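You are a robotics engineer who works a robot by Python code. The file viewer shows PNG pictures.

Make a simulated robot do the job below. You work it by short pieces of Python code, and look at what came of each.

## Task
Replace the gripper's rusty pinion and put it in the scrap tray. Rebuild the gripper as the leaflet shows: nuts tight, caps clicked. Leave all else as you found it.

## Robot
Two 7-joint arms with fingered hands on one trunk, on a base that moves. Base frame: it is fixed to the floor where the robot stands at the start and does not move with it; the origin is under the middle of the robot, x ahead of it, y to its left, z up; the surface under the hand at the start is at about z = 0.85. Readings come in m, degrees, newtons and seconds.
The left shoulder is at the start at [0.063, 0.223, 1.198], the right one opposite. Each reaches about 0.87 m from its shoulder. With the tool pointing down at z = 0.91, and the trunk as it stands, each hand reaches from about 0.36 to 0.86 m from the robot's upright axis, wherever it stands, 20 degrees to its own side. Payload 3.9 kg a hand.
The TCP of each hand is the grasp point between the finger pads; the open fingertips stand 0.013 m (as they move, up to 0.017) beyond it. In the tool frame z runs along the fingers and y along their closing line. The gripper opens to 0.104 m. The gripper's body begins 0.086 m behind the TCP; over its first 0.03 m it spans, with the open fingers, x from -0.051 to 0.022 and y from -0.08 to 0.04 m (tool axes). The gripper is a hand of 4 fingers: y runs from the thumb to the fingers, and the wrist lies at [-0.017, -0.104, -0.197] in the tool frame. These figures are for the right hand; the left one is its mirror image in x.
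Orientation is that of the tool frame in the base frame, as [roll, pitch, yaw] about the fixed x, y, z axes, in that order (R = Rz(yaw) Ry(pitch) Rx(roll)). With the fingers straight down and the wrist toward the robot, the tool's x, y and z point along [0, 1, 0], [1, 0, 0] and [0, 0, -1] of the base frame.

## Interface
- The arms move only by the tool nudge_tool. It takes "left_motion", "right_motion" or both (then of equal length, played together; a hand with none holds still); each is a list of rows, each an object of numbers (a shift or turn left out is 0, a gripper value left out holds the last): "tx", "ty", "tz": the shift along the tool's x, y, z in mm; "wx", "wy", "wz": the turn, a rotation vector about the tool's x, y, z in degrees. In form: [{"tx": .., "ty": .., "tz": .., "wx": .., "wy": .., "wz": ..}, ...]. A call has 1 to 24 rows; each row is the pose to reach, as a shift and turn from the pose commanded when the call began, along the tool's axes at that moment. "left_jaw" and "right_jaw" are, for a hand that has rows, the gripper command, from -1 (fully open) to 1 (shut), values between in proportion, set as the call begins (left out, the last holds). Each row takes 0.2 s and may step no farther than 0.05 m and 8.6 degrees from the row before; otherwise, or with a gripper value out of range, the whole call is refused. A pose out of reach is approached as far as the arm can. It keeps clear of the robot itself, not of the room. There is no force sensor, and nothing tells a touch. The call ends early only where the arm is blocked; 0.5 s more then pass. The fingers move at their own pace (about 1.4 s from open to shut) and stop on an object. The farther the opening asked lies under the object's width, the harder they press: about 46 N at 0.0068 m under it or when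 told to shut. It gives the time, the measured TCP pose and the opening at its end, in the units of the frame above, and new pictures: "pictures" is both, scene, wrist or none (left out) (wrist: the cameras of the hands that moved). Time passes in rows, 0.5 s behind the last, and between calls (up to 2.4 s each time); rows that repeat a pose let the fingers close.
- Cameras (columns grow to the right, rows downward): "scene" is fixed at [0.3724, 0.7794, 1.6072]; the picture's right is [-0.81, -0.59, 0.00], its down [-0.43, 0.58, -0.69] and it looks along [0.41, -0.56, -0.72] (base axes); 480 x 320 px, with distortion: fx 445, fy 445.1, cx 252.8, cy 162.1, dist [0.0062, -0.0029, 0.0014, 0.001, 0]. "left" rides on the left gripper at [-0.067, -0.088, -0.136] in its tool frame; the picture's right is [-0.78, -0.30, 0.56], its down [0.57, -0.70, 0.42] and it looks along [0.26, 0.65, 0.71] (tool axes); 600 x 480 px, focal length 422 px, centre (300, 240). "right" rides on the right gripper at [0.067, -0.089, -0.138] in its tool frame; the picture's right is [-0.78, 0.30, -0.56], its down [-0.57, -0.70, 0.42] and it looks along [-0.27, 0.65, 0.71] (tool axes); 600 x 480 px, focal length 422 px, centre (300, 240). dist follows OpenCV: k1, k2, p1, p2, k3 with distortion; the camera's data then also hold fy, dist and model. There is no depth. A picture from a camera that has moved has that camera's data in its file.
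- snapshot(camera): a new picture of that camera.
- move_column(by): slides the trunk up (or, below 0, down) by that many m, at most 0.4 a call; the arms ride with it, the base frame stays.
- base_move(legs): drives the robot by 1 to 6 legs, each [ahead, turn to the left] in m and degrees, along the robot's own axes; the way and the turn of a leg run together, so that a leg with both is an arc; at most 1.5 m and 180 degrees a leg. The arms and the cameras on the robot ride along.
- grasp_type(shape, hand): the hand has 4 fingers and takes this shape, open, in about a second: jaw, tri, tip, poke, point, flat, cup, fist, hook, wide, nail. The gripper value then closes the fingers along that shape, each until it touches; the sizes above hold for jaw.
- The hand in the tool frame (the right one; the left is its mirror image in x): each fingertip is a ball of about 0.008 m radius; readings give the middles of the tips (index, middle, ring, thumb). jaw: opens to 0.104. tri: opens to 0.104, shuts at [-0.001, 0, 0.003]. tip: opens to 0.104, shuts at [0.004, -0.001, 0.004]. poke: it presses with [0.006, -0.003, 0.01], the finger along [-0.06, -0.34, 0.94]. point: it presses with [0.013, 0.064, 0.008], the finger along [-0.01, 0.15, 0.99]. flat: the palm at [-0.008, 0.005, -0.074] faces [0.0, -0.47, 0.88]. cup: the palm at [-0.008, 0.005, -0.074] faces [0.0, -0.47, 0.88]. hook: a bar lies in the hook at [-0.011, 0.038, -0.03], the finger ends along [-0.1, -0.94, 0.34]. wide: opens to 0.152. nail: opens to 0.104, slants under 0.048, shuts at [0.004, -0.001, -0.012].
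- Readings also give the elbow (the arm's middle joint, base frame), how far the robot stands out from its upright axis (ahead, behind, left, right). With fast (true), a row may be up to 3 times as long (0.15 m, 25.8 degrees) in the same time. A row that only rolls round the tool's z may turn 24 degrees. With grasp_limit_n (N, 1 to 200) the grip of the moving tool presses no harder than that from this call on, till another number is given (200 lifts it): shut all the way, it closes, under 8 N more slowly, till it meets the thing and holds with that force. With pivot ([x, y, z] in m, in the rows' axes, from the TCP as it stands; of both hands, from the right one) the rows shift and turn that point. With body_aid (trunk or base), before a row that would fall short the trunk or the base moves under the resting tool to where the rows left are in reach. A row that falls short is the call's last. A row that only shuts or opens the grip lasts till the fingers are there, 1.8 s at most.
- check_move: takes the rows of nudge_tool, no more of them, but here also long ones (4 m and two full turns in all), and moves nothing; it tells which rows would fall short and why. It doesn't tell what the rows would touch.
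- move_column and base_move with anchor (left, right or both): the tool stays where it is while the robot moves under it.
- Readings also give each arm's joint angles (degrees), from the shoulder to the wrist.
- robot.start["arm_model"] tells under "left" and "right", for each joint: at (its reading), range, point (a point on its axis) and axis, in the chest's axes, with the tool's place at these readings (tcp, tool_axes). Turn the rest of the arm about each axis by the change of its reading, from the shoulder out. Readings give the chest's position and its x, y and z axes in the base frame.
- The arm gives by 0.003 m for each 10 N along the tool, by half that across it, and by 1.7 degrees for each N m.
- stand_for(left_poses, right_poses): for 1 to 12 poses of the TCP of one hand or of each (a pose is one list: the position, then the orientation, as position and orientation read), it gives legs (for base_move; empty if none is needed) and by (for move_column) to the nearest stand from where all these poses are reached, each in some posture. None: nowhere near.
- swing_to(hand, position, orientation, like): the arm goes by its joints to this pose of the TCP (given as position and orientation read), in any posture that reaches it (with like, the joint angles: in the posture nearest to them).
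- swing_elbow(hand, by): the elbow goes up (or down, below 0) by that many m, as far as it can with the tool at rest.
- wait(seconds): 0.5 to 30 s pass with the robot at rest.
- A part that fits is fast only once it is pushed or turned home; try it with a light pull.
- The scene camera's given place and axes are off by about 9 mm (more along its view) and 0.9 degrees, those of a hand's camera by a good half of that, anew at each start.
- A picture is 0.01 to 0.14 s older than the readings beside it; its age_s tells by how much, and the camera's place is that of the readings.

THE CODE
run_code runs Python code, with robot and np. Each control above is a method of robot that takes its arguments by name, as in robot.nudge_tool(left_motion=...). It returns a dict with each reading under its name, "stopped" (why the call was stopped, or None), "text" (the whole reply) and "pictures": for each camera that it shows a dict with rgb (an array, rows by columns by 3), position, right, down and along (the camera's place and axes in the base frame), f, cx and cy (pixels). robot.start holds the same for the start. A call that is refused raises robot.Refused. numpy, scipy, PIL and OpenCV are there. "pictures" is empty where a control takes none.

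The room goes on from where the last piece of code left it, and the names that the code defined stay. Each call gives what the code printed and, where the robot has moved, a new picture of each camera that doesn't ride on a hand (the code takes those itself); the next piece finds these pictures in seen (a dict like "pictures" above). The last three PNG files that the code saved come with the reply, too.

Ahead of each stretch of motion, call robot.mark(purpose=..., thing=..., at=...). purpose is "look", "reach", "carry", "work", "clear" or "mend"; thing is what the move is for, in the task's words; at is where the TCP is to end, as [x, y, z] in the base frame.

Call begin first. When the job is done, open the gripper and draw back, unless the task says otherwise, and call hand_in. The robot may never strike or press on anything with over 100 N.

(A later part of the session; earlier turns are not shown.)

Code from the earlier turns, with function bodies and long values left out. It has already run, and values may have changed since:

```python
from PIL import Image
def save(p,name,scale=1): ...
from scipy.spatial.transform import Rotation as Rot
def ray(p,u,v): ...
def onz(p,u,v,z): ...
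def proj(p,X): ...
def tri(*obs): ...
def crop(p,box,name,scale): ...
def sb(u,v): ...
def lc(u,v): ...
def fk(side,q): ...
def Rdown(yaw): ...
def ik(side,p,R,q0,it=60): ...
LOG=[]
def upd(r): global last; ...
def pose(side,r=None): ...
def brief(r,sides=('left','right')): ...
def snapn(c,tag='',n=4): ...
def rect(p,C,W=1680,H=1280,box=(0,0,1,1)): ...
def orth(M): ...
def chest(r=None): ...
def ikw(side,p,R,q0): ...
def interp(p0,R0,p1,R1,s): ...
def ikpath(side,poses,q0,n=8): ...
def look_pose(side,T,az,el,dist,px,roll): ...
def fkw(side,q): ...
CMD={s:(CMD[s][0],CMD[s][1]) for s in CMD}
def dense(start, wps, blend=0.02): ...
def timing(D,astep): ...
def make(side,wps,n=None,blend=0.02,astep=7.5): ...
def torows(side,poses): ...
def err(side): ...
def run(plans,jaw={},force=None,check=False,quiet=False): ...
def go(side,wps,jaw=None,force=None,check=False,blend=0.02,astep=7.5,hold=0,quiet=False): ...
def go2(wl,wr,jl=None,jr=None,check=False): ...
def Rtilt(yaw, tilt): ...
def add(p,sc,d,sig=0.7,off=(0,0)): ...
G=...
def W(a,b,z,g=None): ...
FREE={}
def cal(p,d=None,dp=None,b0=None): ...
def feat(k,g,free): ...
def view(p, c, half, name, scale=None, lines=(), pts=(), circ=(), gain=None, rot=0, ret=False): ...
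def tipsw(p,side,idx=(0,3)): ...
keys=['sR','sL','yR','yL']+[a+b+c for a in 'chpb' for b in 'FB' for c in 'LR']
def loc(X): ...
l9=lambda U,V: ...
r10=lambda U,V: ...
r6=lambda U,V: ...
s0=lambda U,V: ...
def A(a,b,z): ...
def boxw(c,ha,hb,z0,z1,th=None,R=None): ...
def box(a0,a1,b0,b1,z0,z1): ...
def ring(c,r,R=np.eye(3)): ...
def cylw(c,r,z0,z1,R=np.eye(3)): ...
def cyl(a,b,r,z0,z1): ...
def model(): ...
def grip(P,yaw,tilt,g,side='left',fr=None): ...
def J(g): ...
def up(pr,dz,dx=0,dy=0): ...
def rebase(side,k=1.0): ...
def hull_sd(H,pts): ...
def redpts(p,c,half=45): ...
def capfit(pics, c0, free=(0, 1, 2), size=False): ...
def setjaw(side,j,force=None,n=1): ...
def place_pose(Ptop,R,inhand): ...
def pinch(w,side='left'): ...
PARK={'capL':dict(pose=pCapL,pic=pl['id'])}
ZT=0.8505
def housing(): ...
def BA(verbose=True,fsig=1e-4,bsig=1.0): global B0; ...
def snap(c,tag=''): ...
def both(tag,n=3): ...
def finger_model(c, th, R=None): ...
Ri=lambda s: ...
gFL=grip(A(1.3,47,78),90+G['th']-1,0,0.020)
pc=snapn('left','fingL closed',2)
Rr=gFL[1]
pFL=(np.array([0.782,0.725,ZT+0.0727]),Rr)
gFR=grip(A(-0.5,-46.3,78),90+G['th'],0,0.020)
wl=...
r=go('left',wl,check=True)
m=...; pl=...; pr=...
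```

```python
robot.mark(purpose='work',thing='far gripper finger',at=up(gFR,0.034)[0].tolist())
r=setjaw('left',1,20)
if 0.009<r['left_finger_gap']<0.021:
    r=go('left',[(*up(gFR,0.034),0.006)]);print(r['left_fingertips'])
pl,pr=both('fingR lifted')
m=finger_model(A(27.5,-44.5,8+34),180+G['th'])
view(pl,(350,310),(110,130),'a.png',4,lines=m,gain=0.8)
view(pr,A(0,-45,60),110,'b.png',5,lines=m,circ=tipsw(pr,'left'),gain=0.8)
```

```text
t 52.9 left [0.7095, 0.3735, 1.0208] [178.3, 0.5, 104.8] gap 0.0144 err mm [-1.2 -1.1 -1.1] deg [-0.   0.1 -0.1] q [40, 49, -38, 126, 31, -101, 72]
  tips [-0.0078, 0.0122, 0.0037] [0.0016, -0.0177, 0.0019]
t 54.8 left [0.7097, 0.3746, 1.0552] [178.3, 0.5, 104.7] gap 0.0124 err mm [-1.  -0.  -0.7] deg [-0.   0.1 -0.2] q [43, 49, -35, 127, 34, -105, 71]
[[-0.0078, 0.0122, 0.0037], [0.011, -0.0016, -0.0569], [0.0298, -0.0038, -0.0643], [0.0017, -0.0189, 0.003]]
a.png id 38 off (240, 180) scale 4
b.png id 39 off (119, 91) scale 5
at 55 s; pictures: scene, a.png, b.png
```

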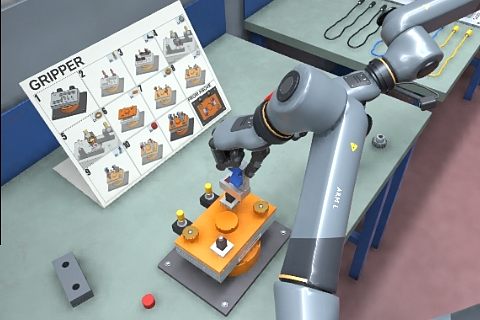

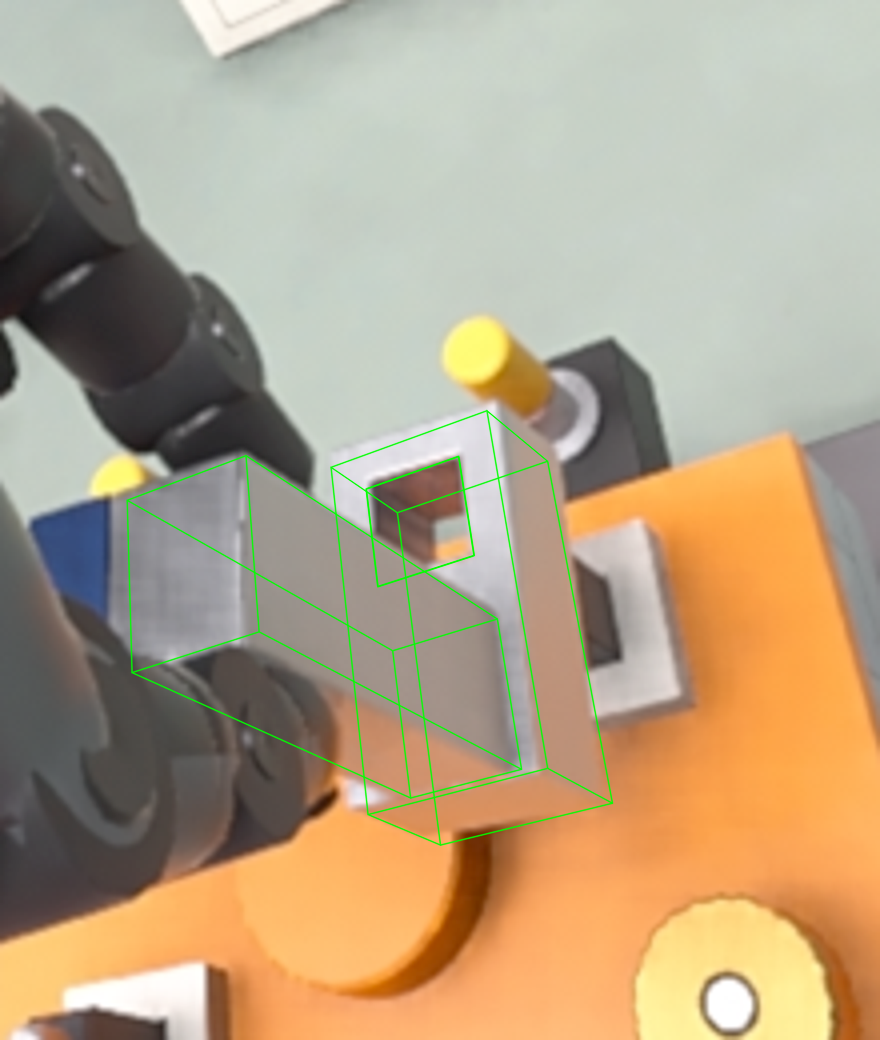

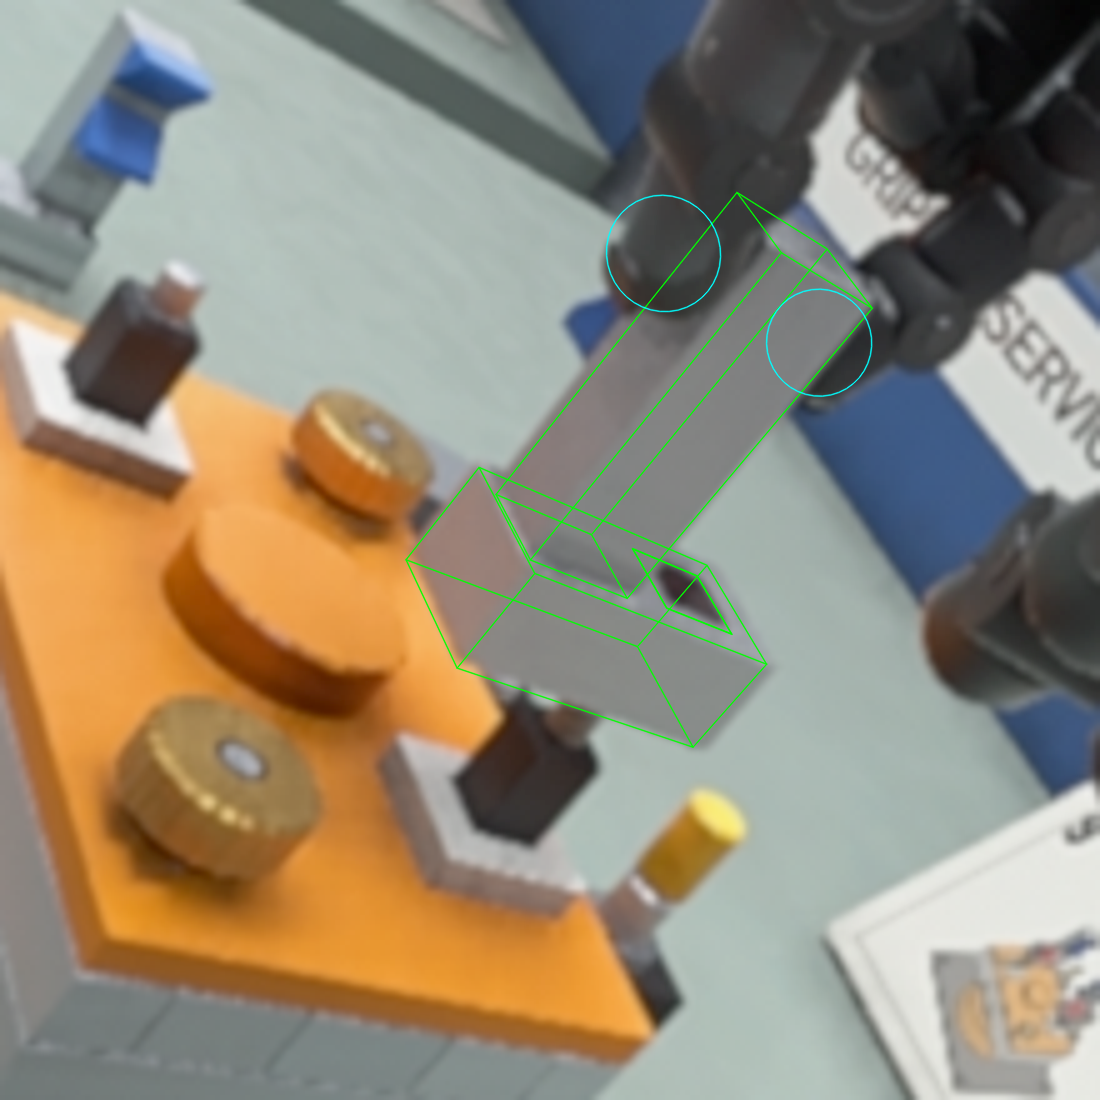

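```python
Rr=gFR[1]
pFR=(np.array([0.745,0.81,ZT+0.0730]),Rr)
wl=[([0.712,0.41,1.072],Rr,0.02,0.02),([0.74,0.79,1.03],Rr,0.045,0.04),(*up(pFR,0.016),0.025,0.008),(*pFR,0.006)]
r=go('left',wl,check=True)
if 'every row is in reach' in r['text']:
    robot.mark(purpose='carry',thing='far gripper finger',at=pFR[0].tolist())
    r=go('left',wl);print(r['left_fingertips'])
    p0=snapn('left','fingR down',2)
    robot.mark(purpose='clear',thing='far gripper finger',at=pFR[0].tolist())
    setjaw('left',J(0.044))
    pl,pr=both('fingR released');PARK['fingR']=dict(pose=pFR,pic=pl['id'])
    m=finger_model([0.771,0.808,ZT],178)
    Image.fromarray(np.hstack([view(p,(350,320),(90,120),'',4,lines=m,gain=0.8,ret=True) for p in(p0,pl)])).save('a.png')
    def post(a,b): return box(a-6.2,a+6.2,b-6.2,b+6.2,8,26.5)+cyl(a,b,3.7,26.5,36)
    def spacer(a,b,z=0): return box(a-14,a+14,b-14,b+14,z,z+8)
    view(pr,A(0,0,15),90,'b.png',7,lines=post(-26.5,45.8)+spacer(-26.5,45.8)+post(27.5,-44)+spacer(27.5,-44),gain=0.8)
```

```text
[17] every row is in reach
left fingertips at the last pose, as now bent (base frame): [[0.758, 0.805, 0.921], [0.737, 0.819, 0.981], [0.73, 0.837, 0.988], [0.725, 0.806, 0.92]]
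t 58.7 left [0.7442, 0.8098, 0.9228] [178.0, 0.4, 105.1] gap 0.0124 err mm [-0.8 -0.2 -0.7] deg [ 0.1 -0.2  0.2] q [13, 62, -1, 82, 54, -60, 14]
[[-0.0078, 0.0122, 0.0037], [0.011, -0.0016, -0.0569], [0.0298, -0.0038, -0.0643], [-0.0002, -0.0189, 0.0032]]
t 60.4 left [0.7447, 0.8082, 0.9246] [178.0, 0.4, 105.1] gap 0.0432 err mm [-0.3 -1.8  1.1] deg [ 0.1 -0.2  0.2] q [13, 62, -1, 82, 54, -60, 14]
  tips [-0.0092, 0.0284, 0.005] [0.0002, -0.0304, 0.0034]
 id 40 off (260, 200) scale 4
 id 41 off (260, 200) scale 4
b.png id 42 off (92, 116) scale 7
at 60 s; pictures: scene, a.png, b.png
```

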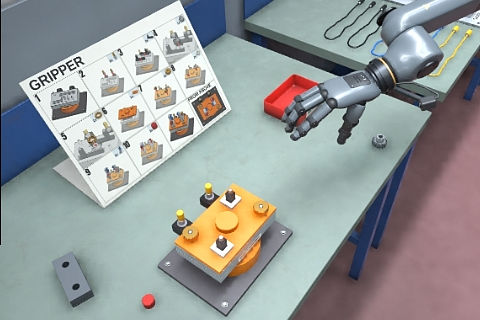

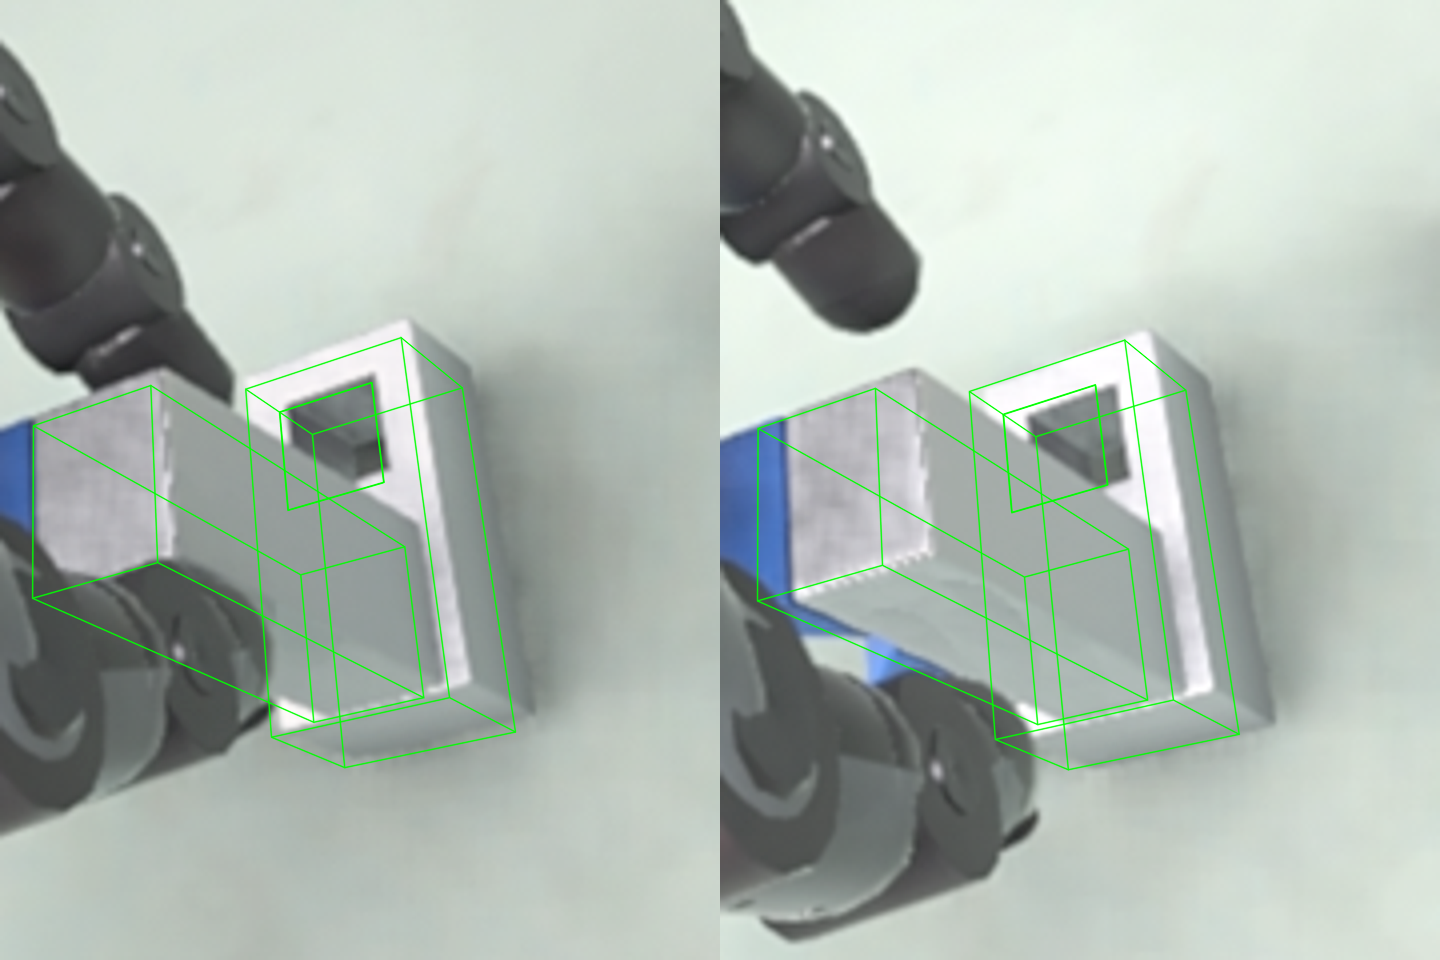

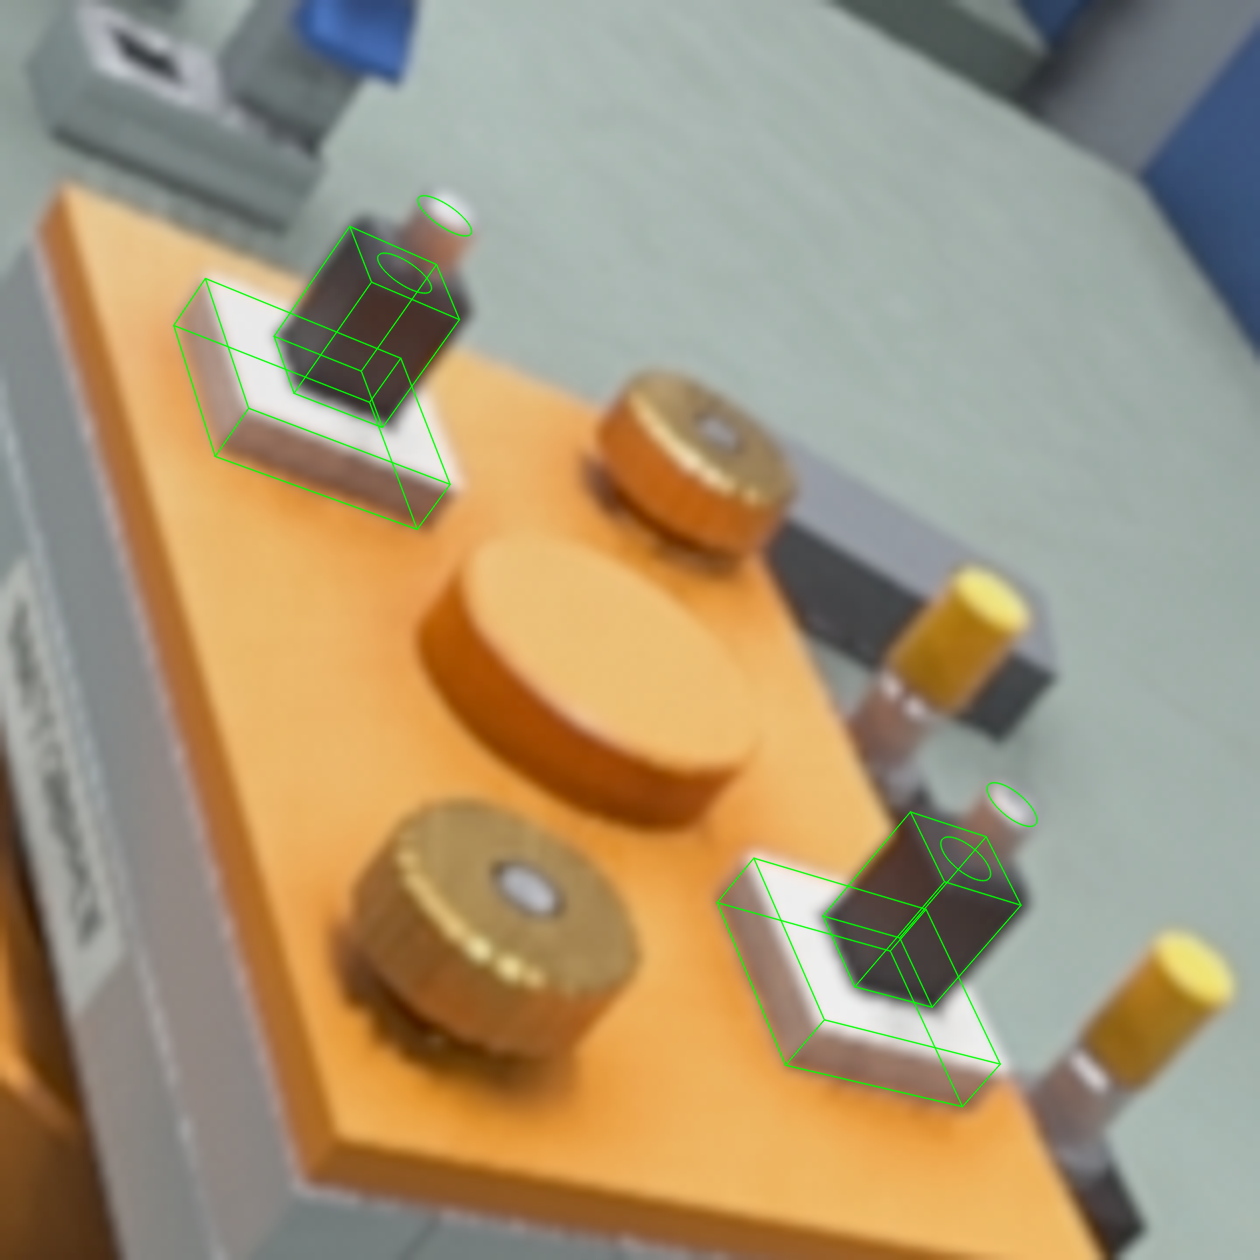

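```python
print('table edge',onz(cal(LOG[4]),600,218.5,ZT),onz(cal(LOG[4]),302.5,392.5,ZT))
gSL=grip(A(-26.2,46,11),90+G['th'],0,0.028);print(gSL[0],Rot.from_matrix(gSL[1]).as_euler('xyz',degrees=True))
wl=[(*up(CMD['left'],0.04),0.02,0.015),([0.71,0.64,1.01],gSL[1],0.045,0.05),(*up(gSL,0.055,0,0.015),0.04,0.02),(*up(gSL,0.025),0.02,0.005),(*gSL,0.01)]
r=go('left',wl,check=True)
if 'every row is in reach' in r['text']:
    robot.mark(purpose='reach',thing='near spacer',at=gSL[0].tolist())
    go('left',wl)
    pl,pr=both('spL open');print([t[0] for t in tipsw(pl,'left')],A(-26.2,46,11))
    m=post(-26.2,46)+spacer(-26.2,46)+housing()
    view(pl,(380,290),(190,190),'a.png',3,lines=m,circ=tipsw(pl,'left'),gain=0.8,pts=[feat(k,G,FREE) for k in keys])
    view(pr,A(-26,45,20),70,'b.png',8,lines=m,circ=tipsw(pr,'left'),gain=0.8)
```

```text
table edge [0.5417 0.5325 0.8505] [0.5435 0.8149 0.8505]
[0.6862 0.4673 0.9549] [178.5739   0.3258 102.2483]
[15] every row is in reach
left fingertips at the last pose, as now bent (base frame): [[0.716, 0.464, 0.951], [0.679, 0.477, 1.001], [0.671, 0.494, 1.01], [0.655, 0.46, 0.952]]
t 63.9 left [0.6852, 0.466, 0.955] [178.6, 0.5, 102.4] gap 0.0432 err mm [-1.  -1.3  0.1] deg [-0.2 -0.   0.2] q [16, 58, -26, 130, 27, -86, 62]
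[array([0.715 , 0.4631, 0.9508]), array([0.6556, 0.4597, 0.9509])] [0.6853 0.4634 0.9517]
a.png id 43 off (190, 100) scale 3
b.png id 44 off (77, 91) scale 8
at 64 s; pictures: scene, a.png, b.png
```

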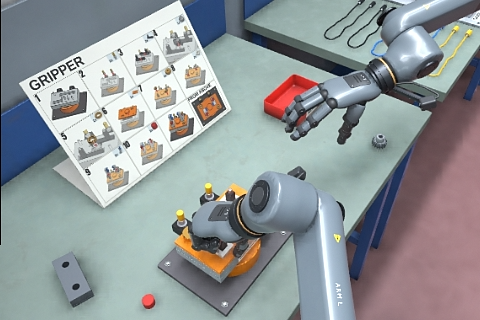

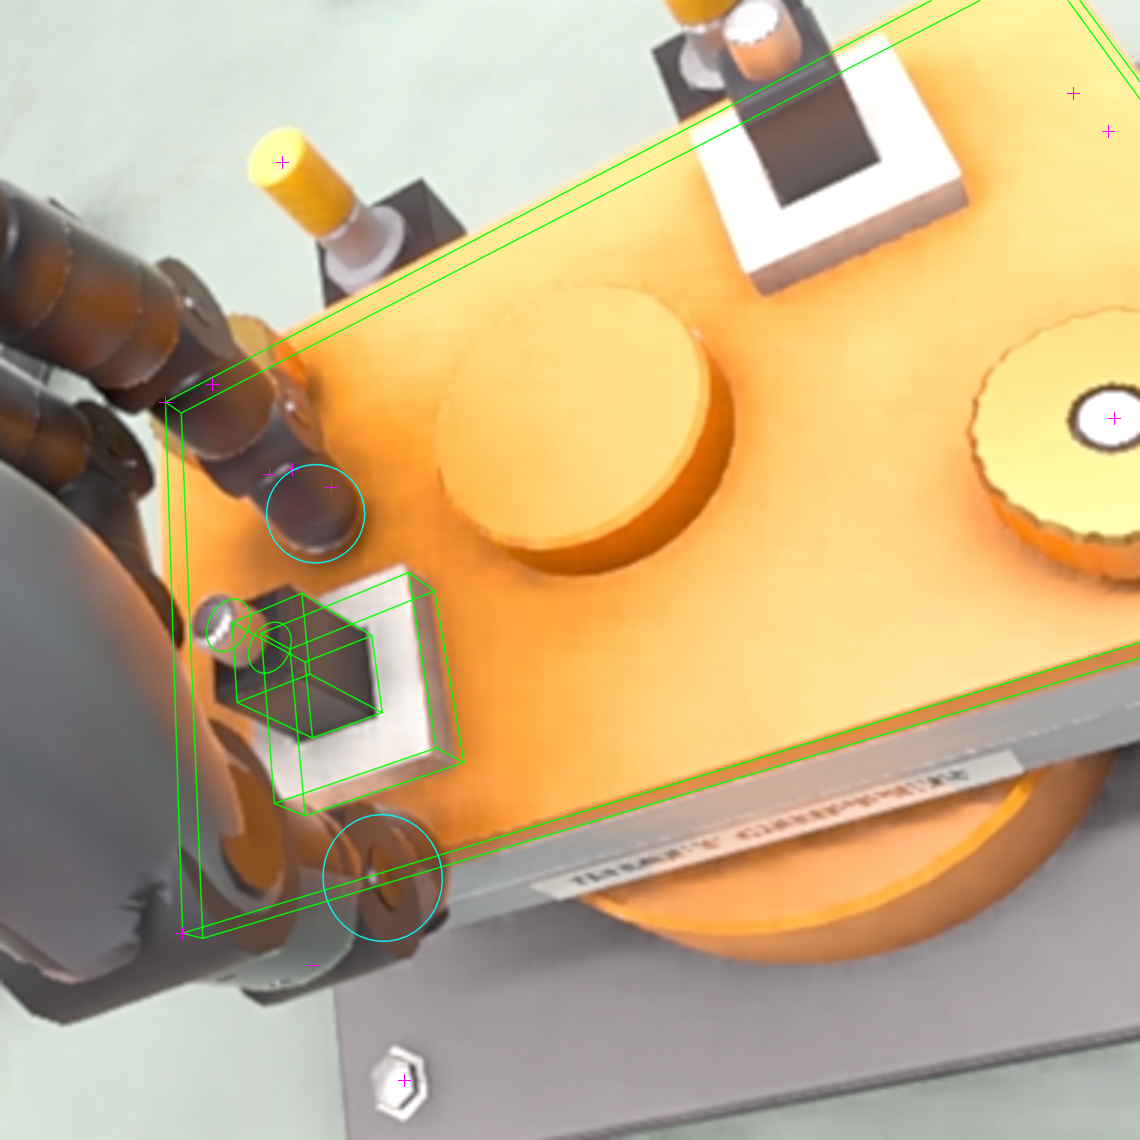

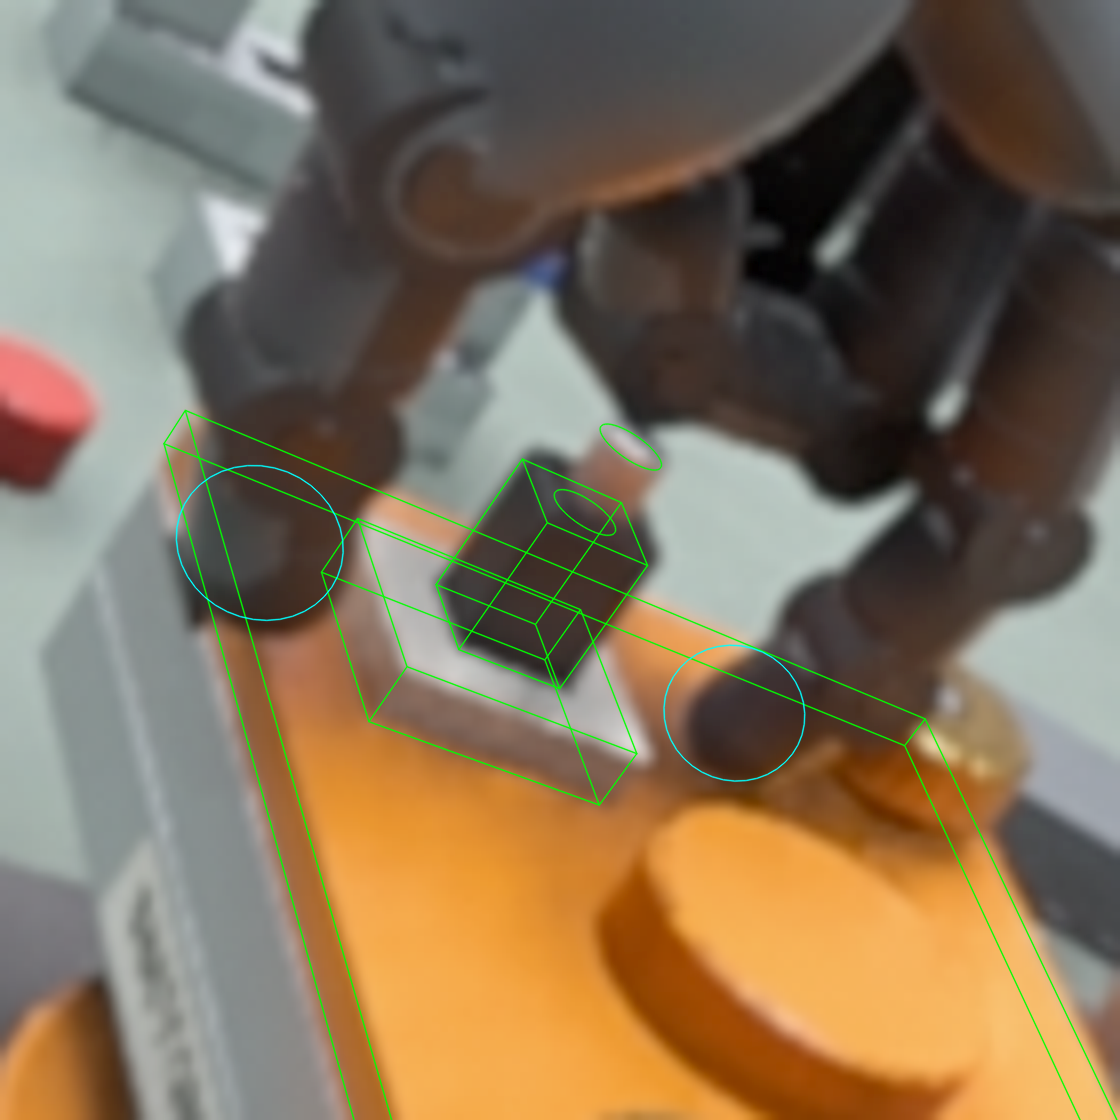

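```python
rebase('left',0.7)
gSL=grip(A(-25.8,47,8.3),90+G['th'],0,0.029)
robot.mark(purpose='reach',thing='near spacer',at=gSL[0].tolist())
r=go('left',[(*gSL,0.002)],jaw=J(0.037));print(r['left_fingertips'])
r=setjaw('left',1,9)
pc,prc=both('spL closed',2);print([t[0] for t in tipsw(pc,'left')])
if 0.018<r['left_finger_gap']<0.03:
    robot.mark(purpose='work',thing='near spacer',at=up(gSL,0.041)[0].tolist())
    r=go('left',[(*up(gSL,0.041),0.007)]);print(r['left_fingertips'])
pl,pr=both('spL lifted')
Image.fromarray(np.hstack([view(pc,(310,330),(80,90),'',5,lines=spacer(-25.8,47),gain=0.8,ret=True),view(pl,(310,330),(80,90),'',5,lines=spacer(-25.8,47,41),gain=0.8,ret=True)])).save('a.png')
Image.fromarray(np.hstack([view(prc,A(-26,45,20),(55,65),'',7,lines=spacer(-25.8,47),gain=0.8,ret=True),view(pr,A(-26,45,40),(55,65),'',7,lines=spacer(-25.8,47,41),gain=0.8,ret=True)])).save('b.png')
```

```text
t 64.8 left [0.6868, 0.4682, 0.9551] [178.5, 0.6, 101.9] gap 0.0349 err mm [ 0.2 -0.1  2.9] deg [-0.3 -0.2 -0.1] q [16, 58, -25, 130, 28, -85, 61]
[[-0.0091, 0.0251, 0.0037], [0.0106, -0.0027, -0.0464], [0.0291, -0.0073, -0.0541], [-0.0005, -0.0272, 0.0034]]
t 65.5 left [0.6863, 0.4677, 0.9545] [178.3, 0.6, 101.8] gap 0.031 err mm [-0.3 -0.6  2.3] deg [-0.2 -0.4 -0.2] q [16, 58, -25, 130, 28, -85, 61]
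  tips [-0.0094, 0.0216, 0.0052] [0.0, -0.0262, 0.003]
[array([0.7095, 0.4629, 0.95  ]), array([0.6608, 0.4623, 0.9507])]
 id 45 off (230, 240) scale 5
 id 47 off (230, 240) scale 5
 id 46 off (90, 94) scale 7
 id 48 off (102, 77) scale 7
at 65 s; pictures: scene, a.png, b.png
```

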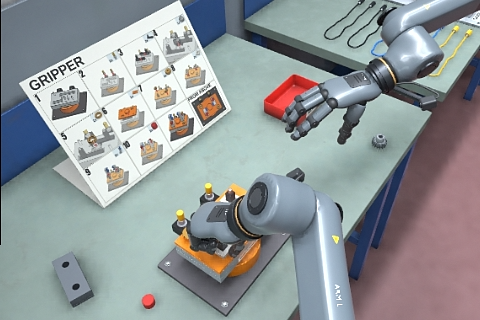

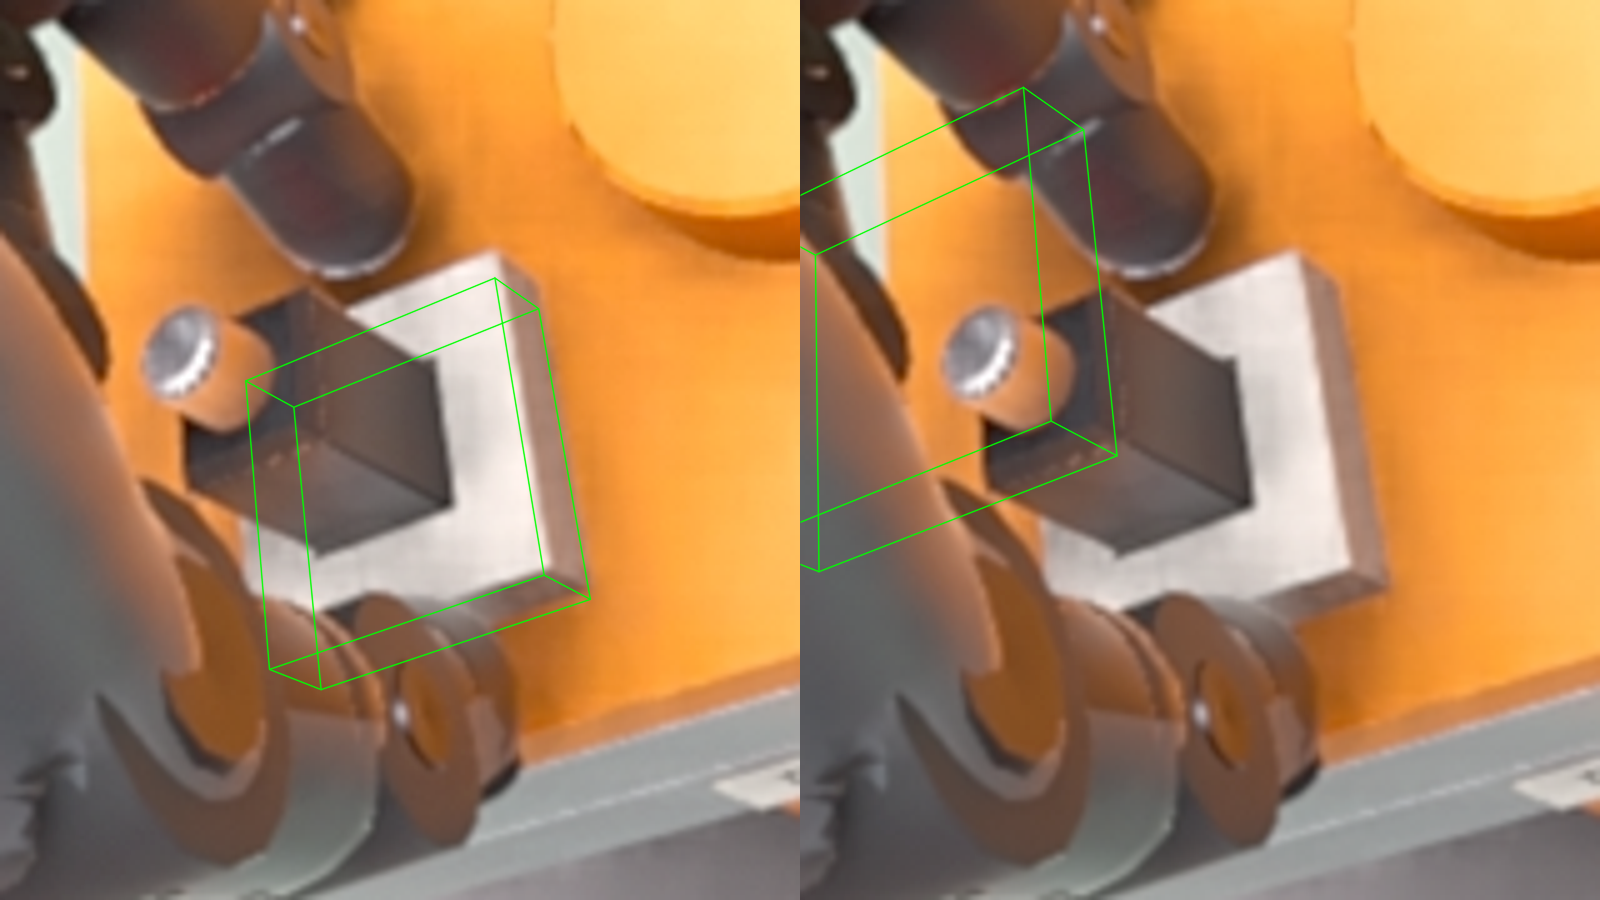

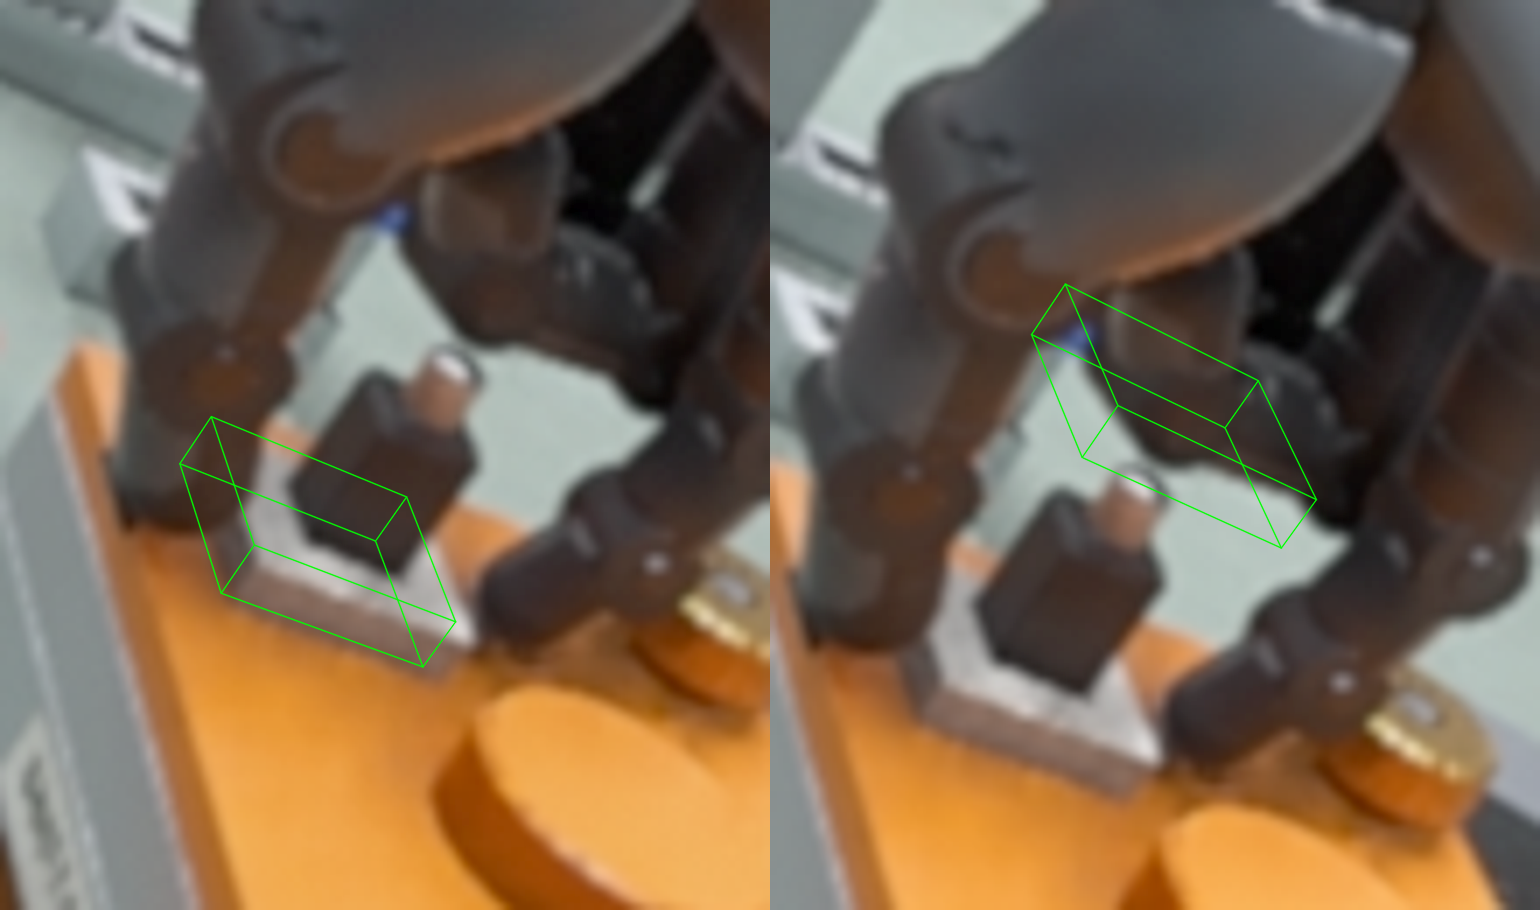

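```python
gSL=up(gSL,0.0023)
robot.mark(purpose='reach',thing='near spacer',at=gSL[0].tolist())
r=go('left',[(*gSL,0.003)],hold=2);print(r['left_fingertips'])
pc,prc=both('spL closed',2);print([t[0] for t in tipsw(pc,'left')])
view(pc,(310,330),(80,90),'a.png',5,lines=spacer(-25.8,47),gain=0.8)
view(prc,A(-26,45,20),(55,65),'b.png',8,lines=spacer(-25.8,47),circ=tipsw(prc,'left'),gain=0.6)
```

```text
t 66.6 left [0.686, 0.4674, 0.9543] [178.7, 0.4, 101.9] gap 0.0228 err mm [-0.6 -0.9 -0.2] deg [-0.1  0.1 -0.1] q [16, 58, -25, 130, 28, -85, 61]
[[-0.0076, 0.0134, 0.0025], [0.0112, -0.0032, -0.0512], [0.0294, -0.0066, -0.0585], [0.0014, -0.0259, 0.0031]]
[array([0.7007, 0.4627, 0.9522]), array([0.6604, 0.4634, 0.9506])]
a.png id 49 off (230, 240) scale 5
b.png id 50 off (89, 94) scale 8
at 67 s; pictures: scene, a.png, b.png
```

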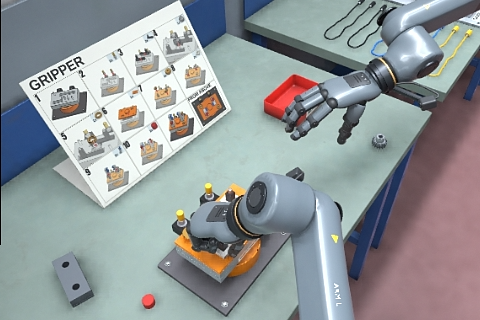

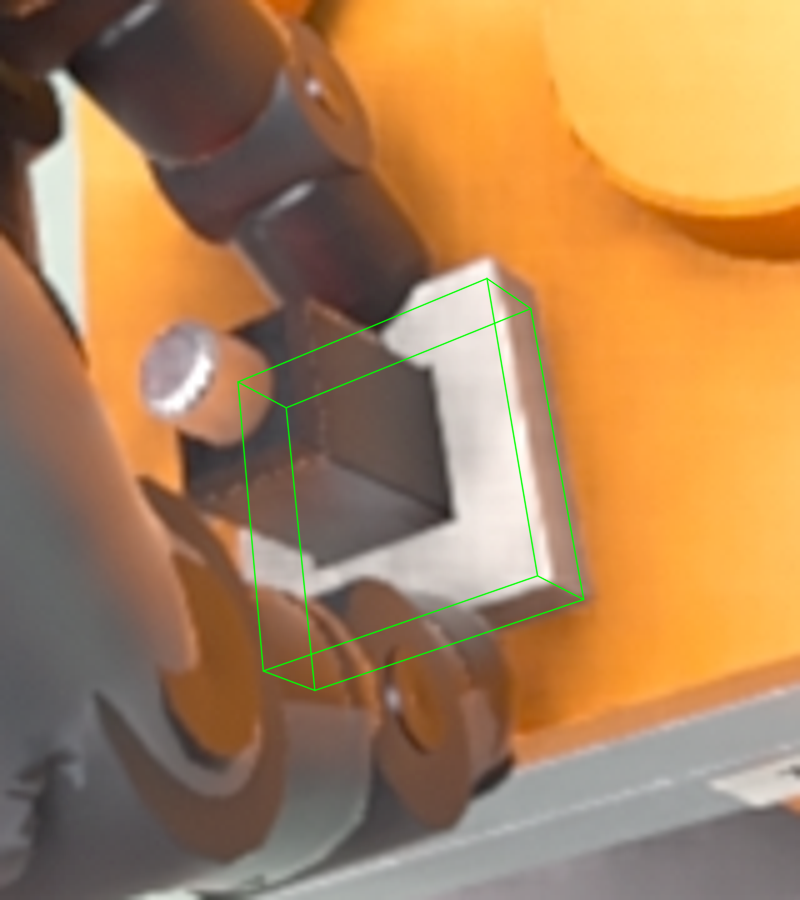

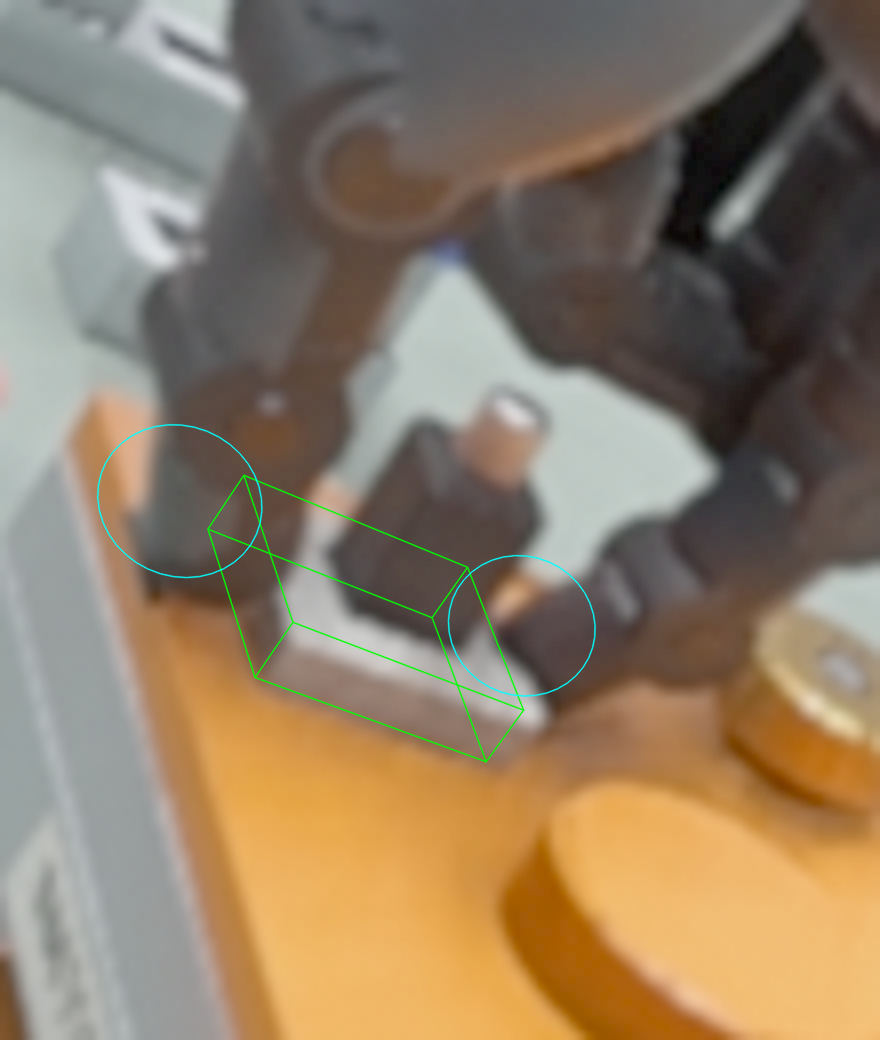

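```python
robot.mark(purpose='work',thing='near spacer',at=up(gSL,0.015)[0].tolist())
r=go('left',[(*up(gSL,0.015),0.004)]);print(r['left_fingertips'])
pc,prc=both('spL lifting',2);print([t[0] for t in tipsw(pc,'left')])
view(pc,(310,330),(80,90),'a.png',5,lines=spacer(-25.8,47,15),gain=0.8)
view(prc,A(-26,45,30),(55,65),'b.png',8,lines=spacer(-25.8,47,15),circ=tipsw(prc,'left'),gain=0.6)
```

```text
t 68.0 left [0.687, 0.4674, 0.9687] [178.6, 0.4, 101.9] gap 0.0166 err mm [ 0.4 -0.9 -0.8] deg [-0.1 -0.  -0.1] q [17, 58, -24, 131, 30, -87, 61]
[[-0.0079, 0.0097, 0.0033], [0.0109, -0.0025, -0.0572], [0.0301, -0.0034, -0.0635], [0.0005, -0.0173, 0.002]]
[array([0.6982, 0.4617, 0.9657]), array([0.67  , 0.4643, 0.9663])]
a.png id 51 off (230, 240) scale 5
b.png id 52 off (98, 87) scale 8
at 68 s; pictures: scene, a.png, b.png
```

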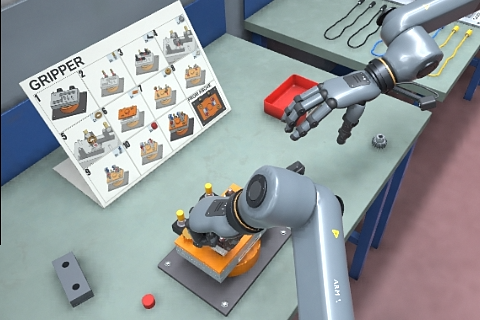

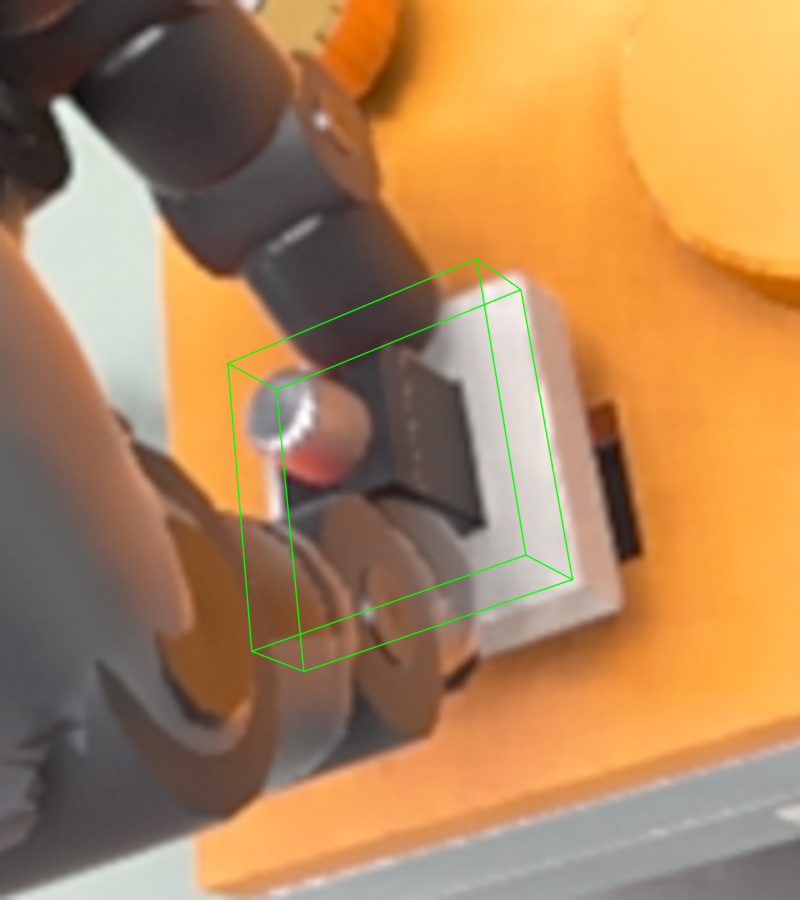

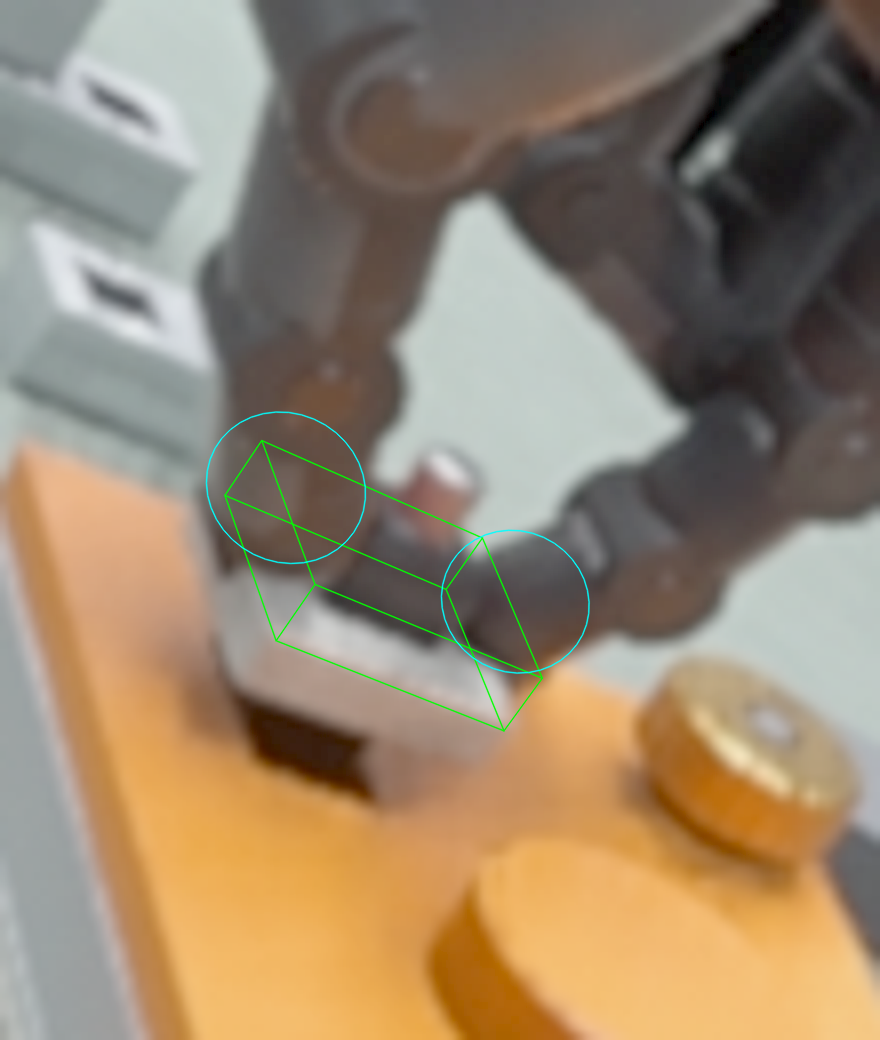

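```python
robot.mark(purpose='mend',thing='near spacer',at=up(gSL,0.04)[0].tolist())
go('left',[(*up(gSL,0.008),0.004)])
setjaw('left',J(0.04))
go('left',[(*up(gSL,0.04),0.015)])
r=upd(robot.grasp_type(shape='nail',hand='left'));print(r['left_fingertips'],r['left_finger_gap'])
r=setjaw('left',J(0.040));print(r['left_fingertips'])
pl,pr=both('nail shape');print([t[0] for t in tipsw(pl,'left')])
view(pl,(330,310),(150,150),'a.png',4,lines=spacer(-25.8,47),circ=tipsw(pl,'left'),gain=0.7)
view(pr,A(-26,45,50),(80,80),'b.png',7,lines=spacer(-25.8,47),circ=tipsw(pr,'left',(0,1,2,3)),gain=0.6)
```

```text
t 68.9 left [0.6868, 0.467, 0.9641] [178.6, 0.4, 101.9] gap 0.0181 err mm [ 0.2 -1.3  1.6] deg [-0.1 -0.  -0.1] q [16, 58, -24, 131, 29, -86, 61]
t 69.9 left [0.6865, 0.4688, 0.9635] [178.7, 0.4, 101.9] gap 0.0405 err mm [-0.1  0.5  1. ] deg [-0.1  0.1 -0.1] q [16, 58, -24, 130, 29, -86, 61]
  tips [-0.0085, 0.0267, 0.0043] [-0.0005, -0.0286, 0.0027]
t 70.8 left [0.6867, 0.4678, 0.9958] [178.7, 0.4, 101.9] gap 0.0405 err mm [ 0.1 -0.5  1.3] deg [-0.1  0.1 -0.1] q [20, 58, -22, 132, 33, -90, 60]
[[-0.0122, 0.0578, 0.0032], [0.0109, -0.0044, -0.0458], [0.0303, -0.0065, -0.0538], [-0.001, -0.0601, 0.0006]] 0.0915
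t 73.8 left [0.6868, 0.4678, 0.9955] [178.6, 0.4, 101.9] gap 0.041 err mm [ 0.2 -0.5  1. ] deg [-0.1 -0.  -0.1] q [20, 58, -22, 132, 33, -90, 60]
  tips [-0.01, 0.0271, -0.0113] [-0.0015, -0.029, -0.0137]
[[-0.01, 0.0271, -0.0113], [0.0116, -0.0033, -0.0455], [0.0303, -0.0065, -0.0538], [-0.0015, -0.029, -0.0137]]
[array([0.7151, 0.4636, 1.0075]), array([0.6584, 0.4604, 1.0085])]
a.png id 53 off (180, 160) scale 4
b.png id 54 off (85, 55) scale 7
at 74 s; pictures: scene, a.png, b.png
```

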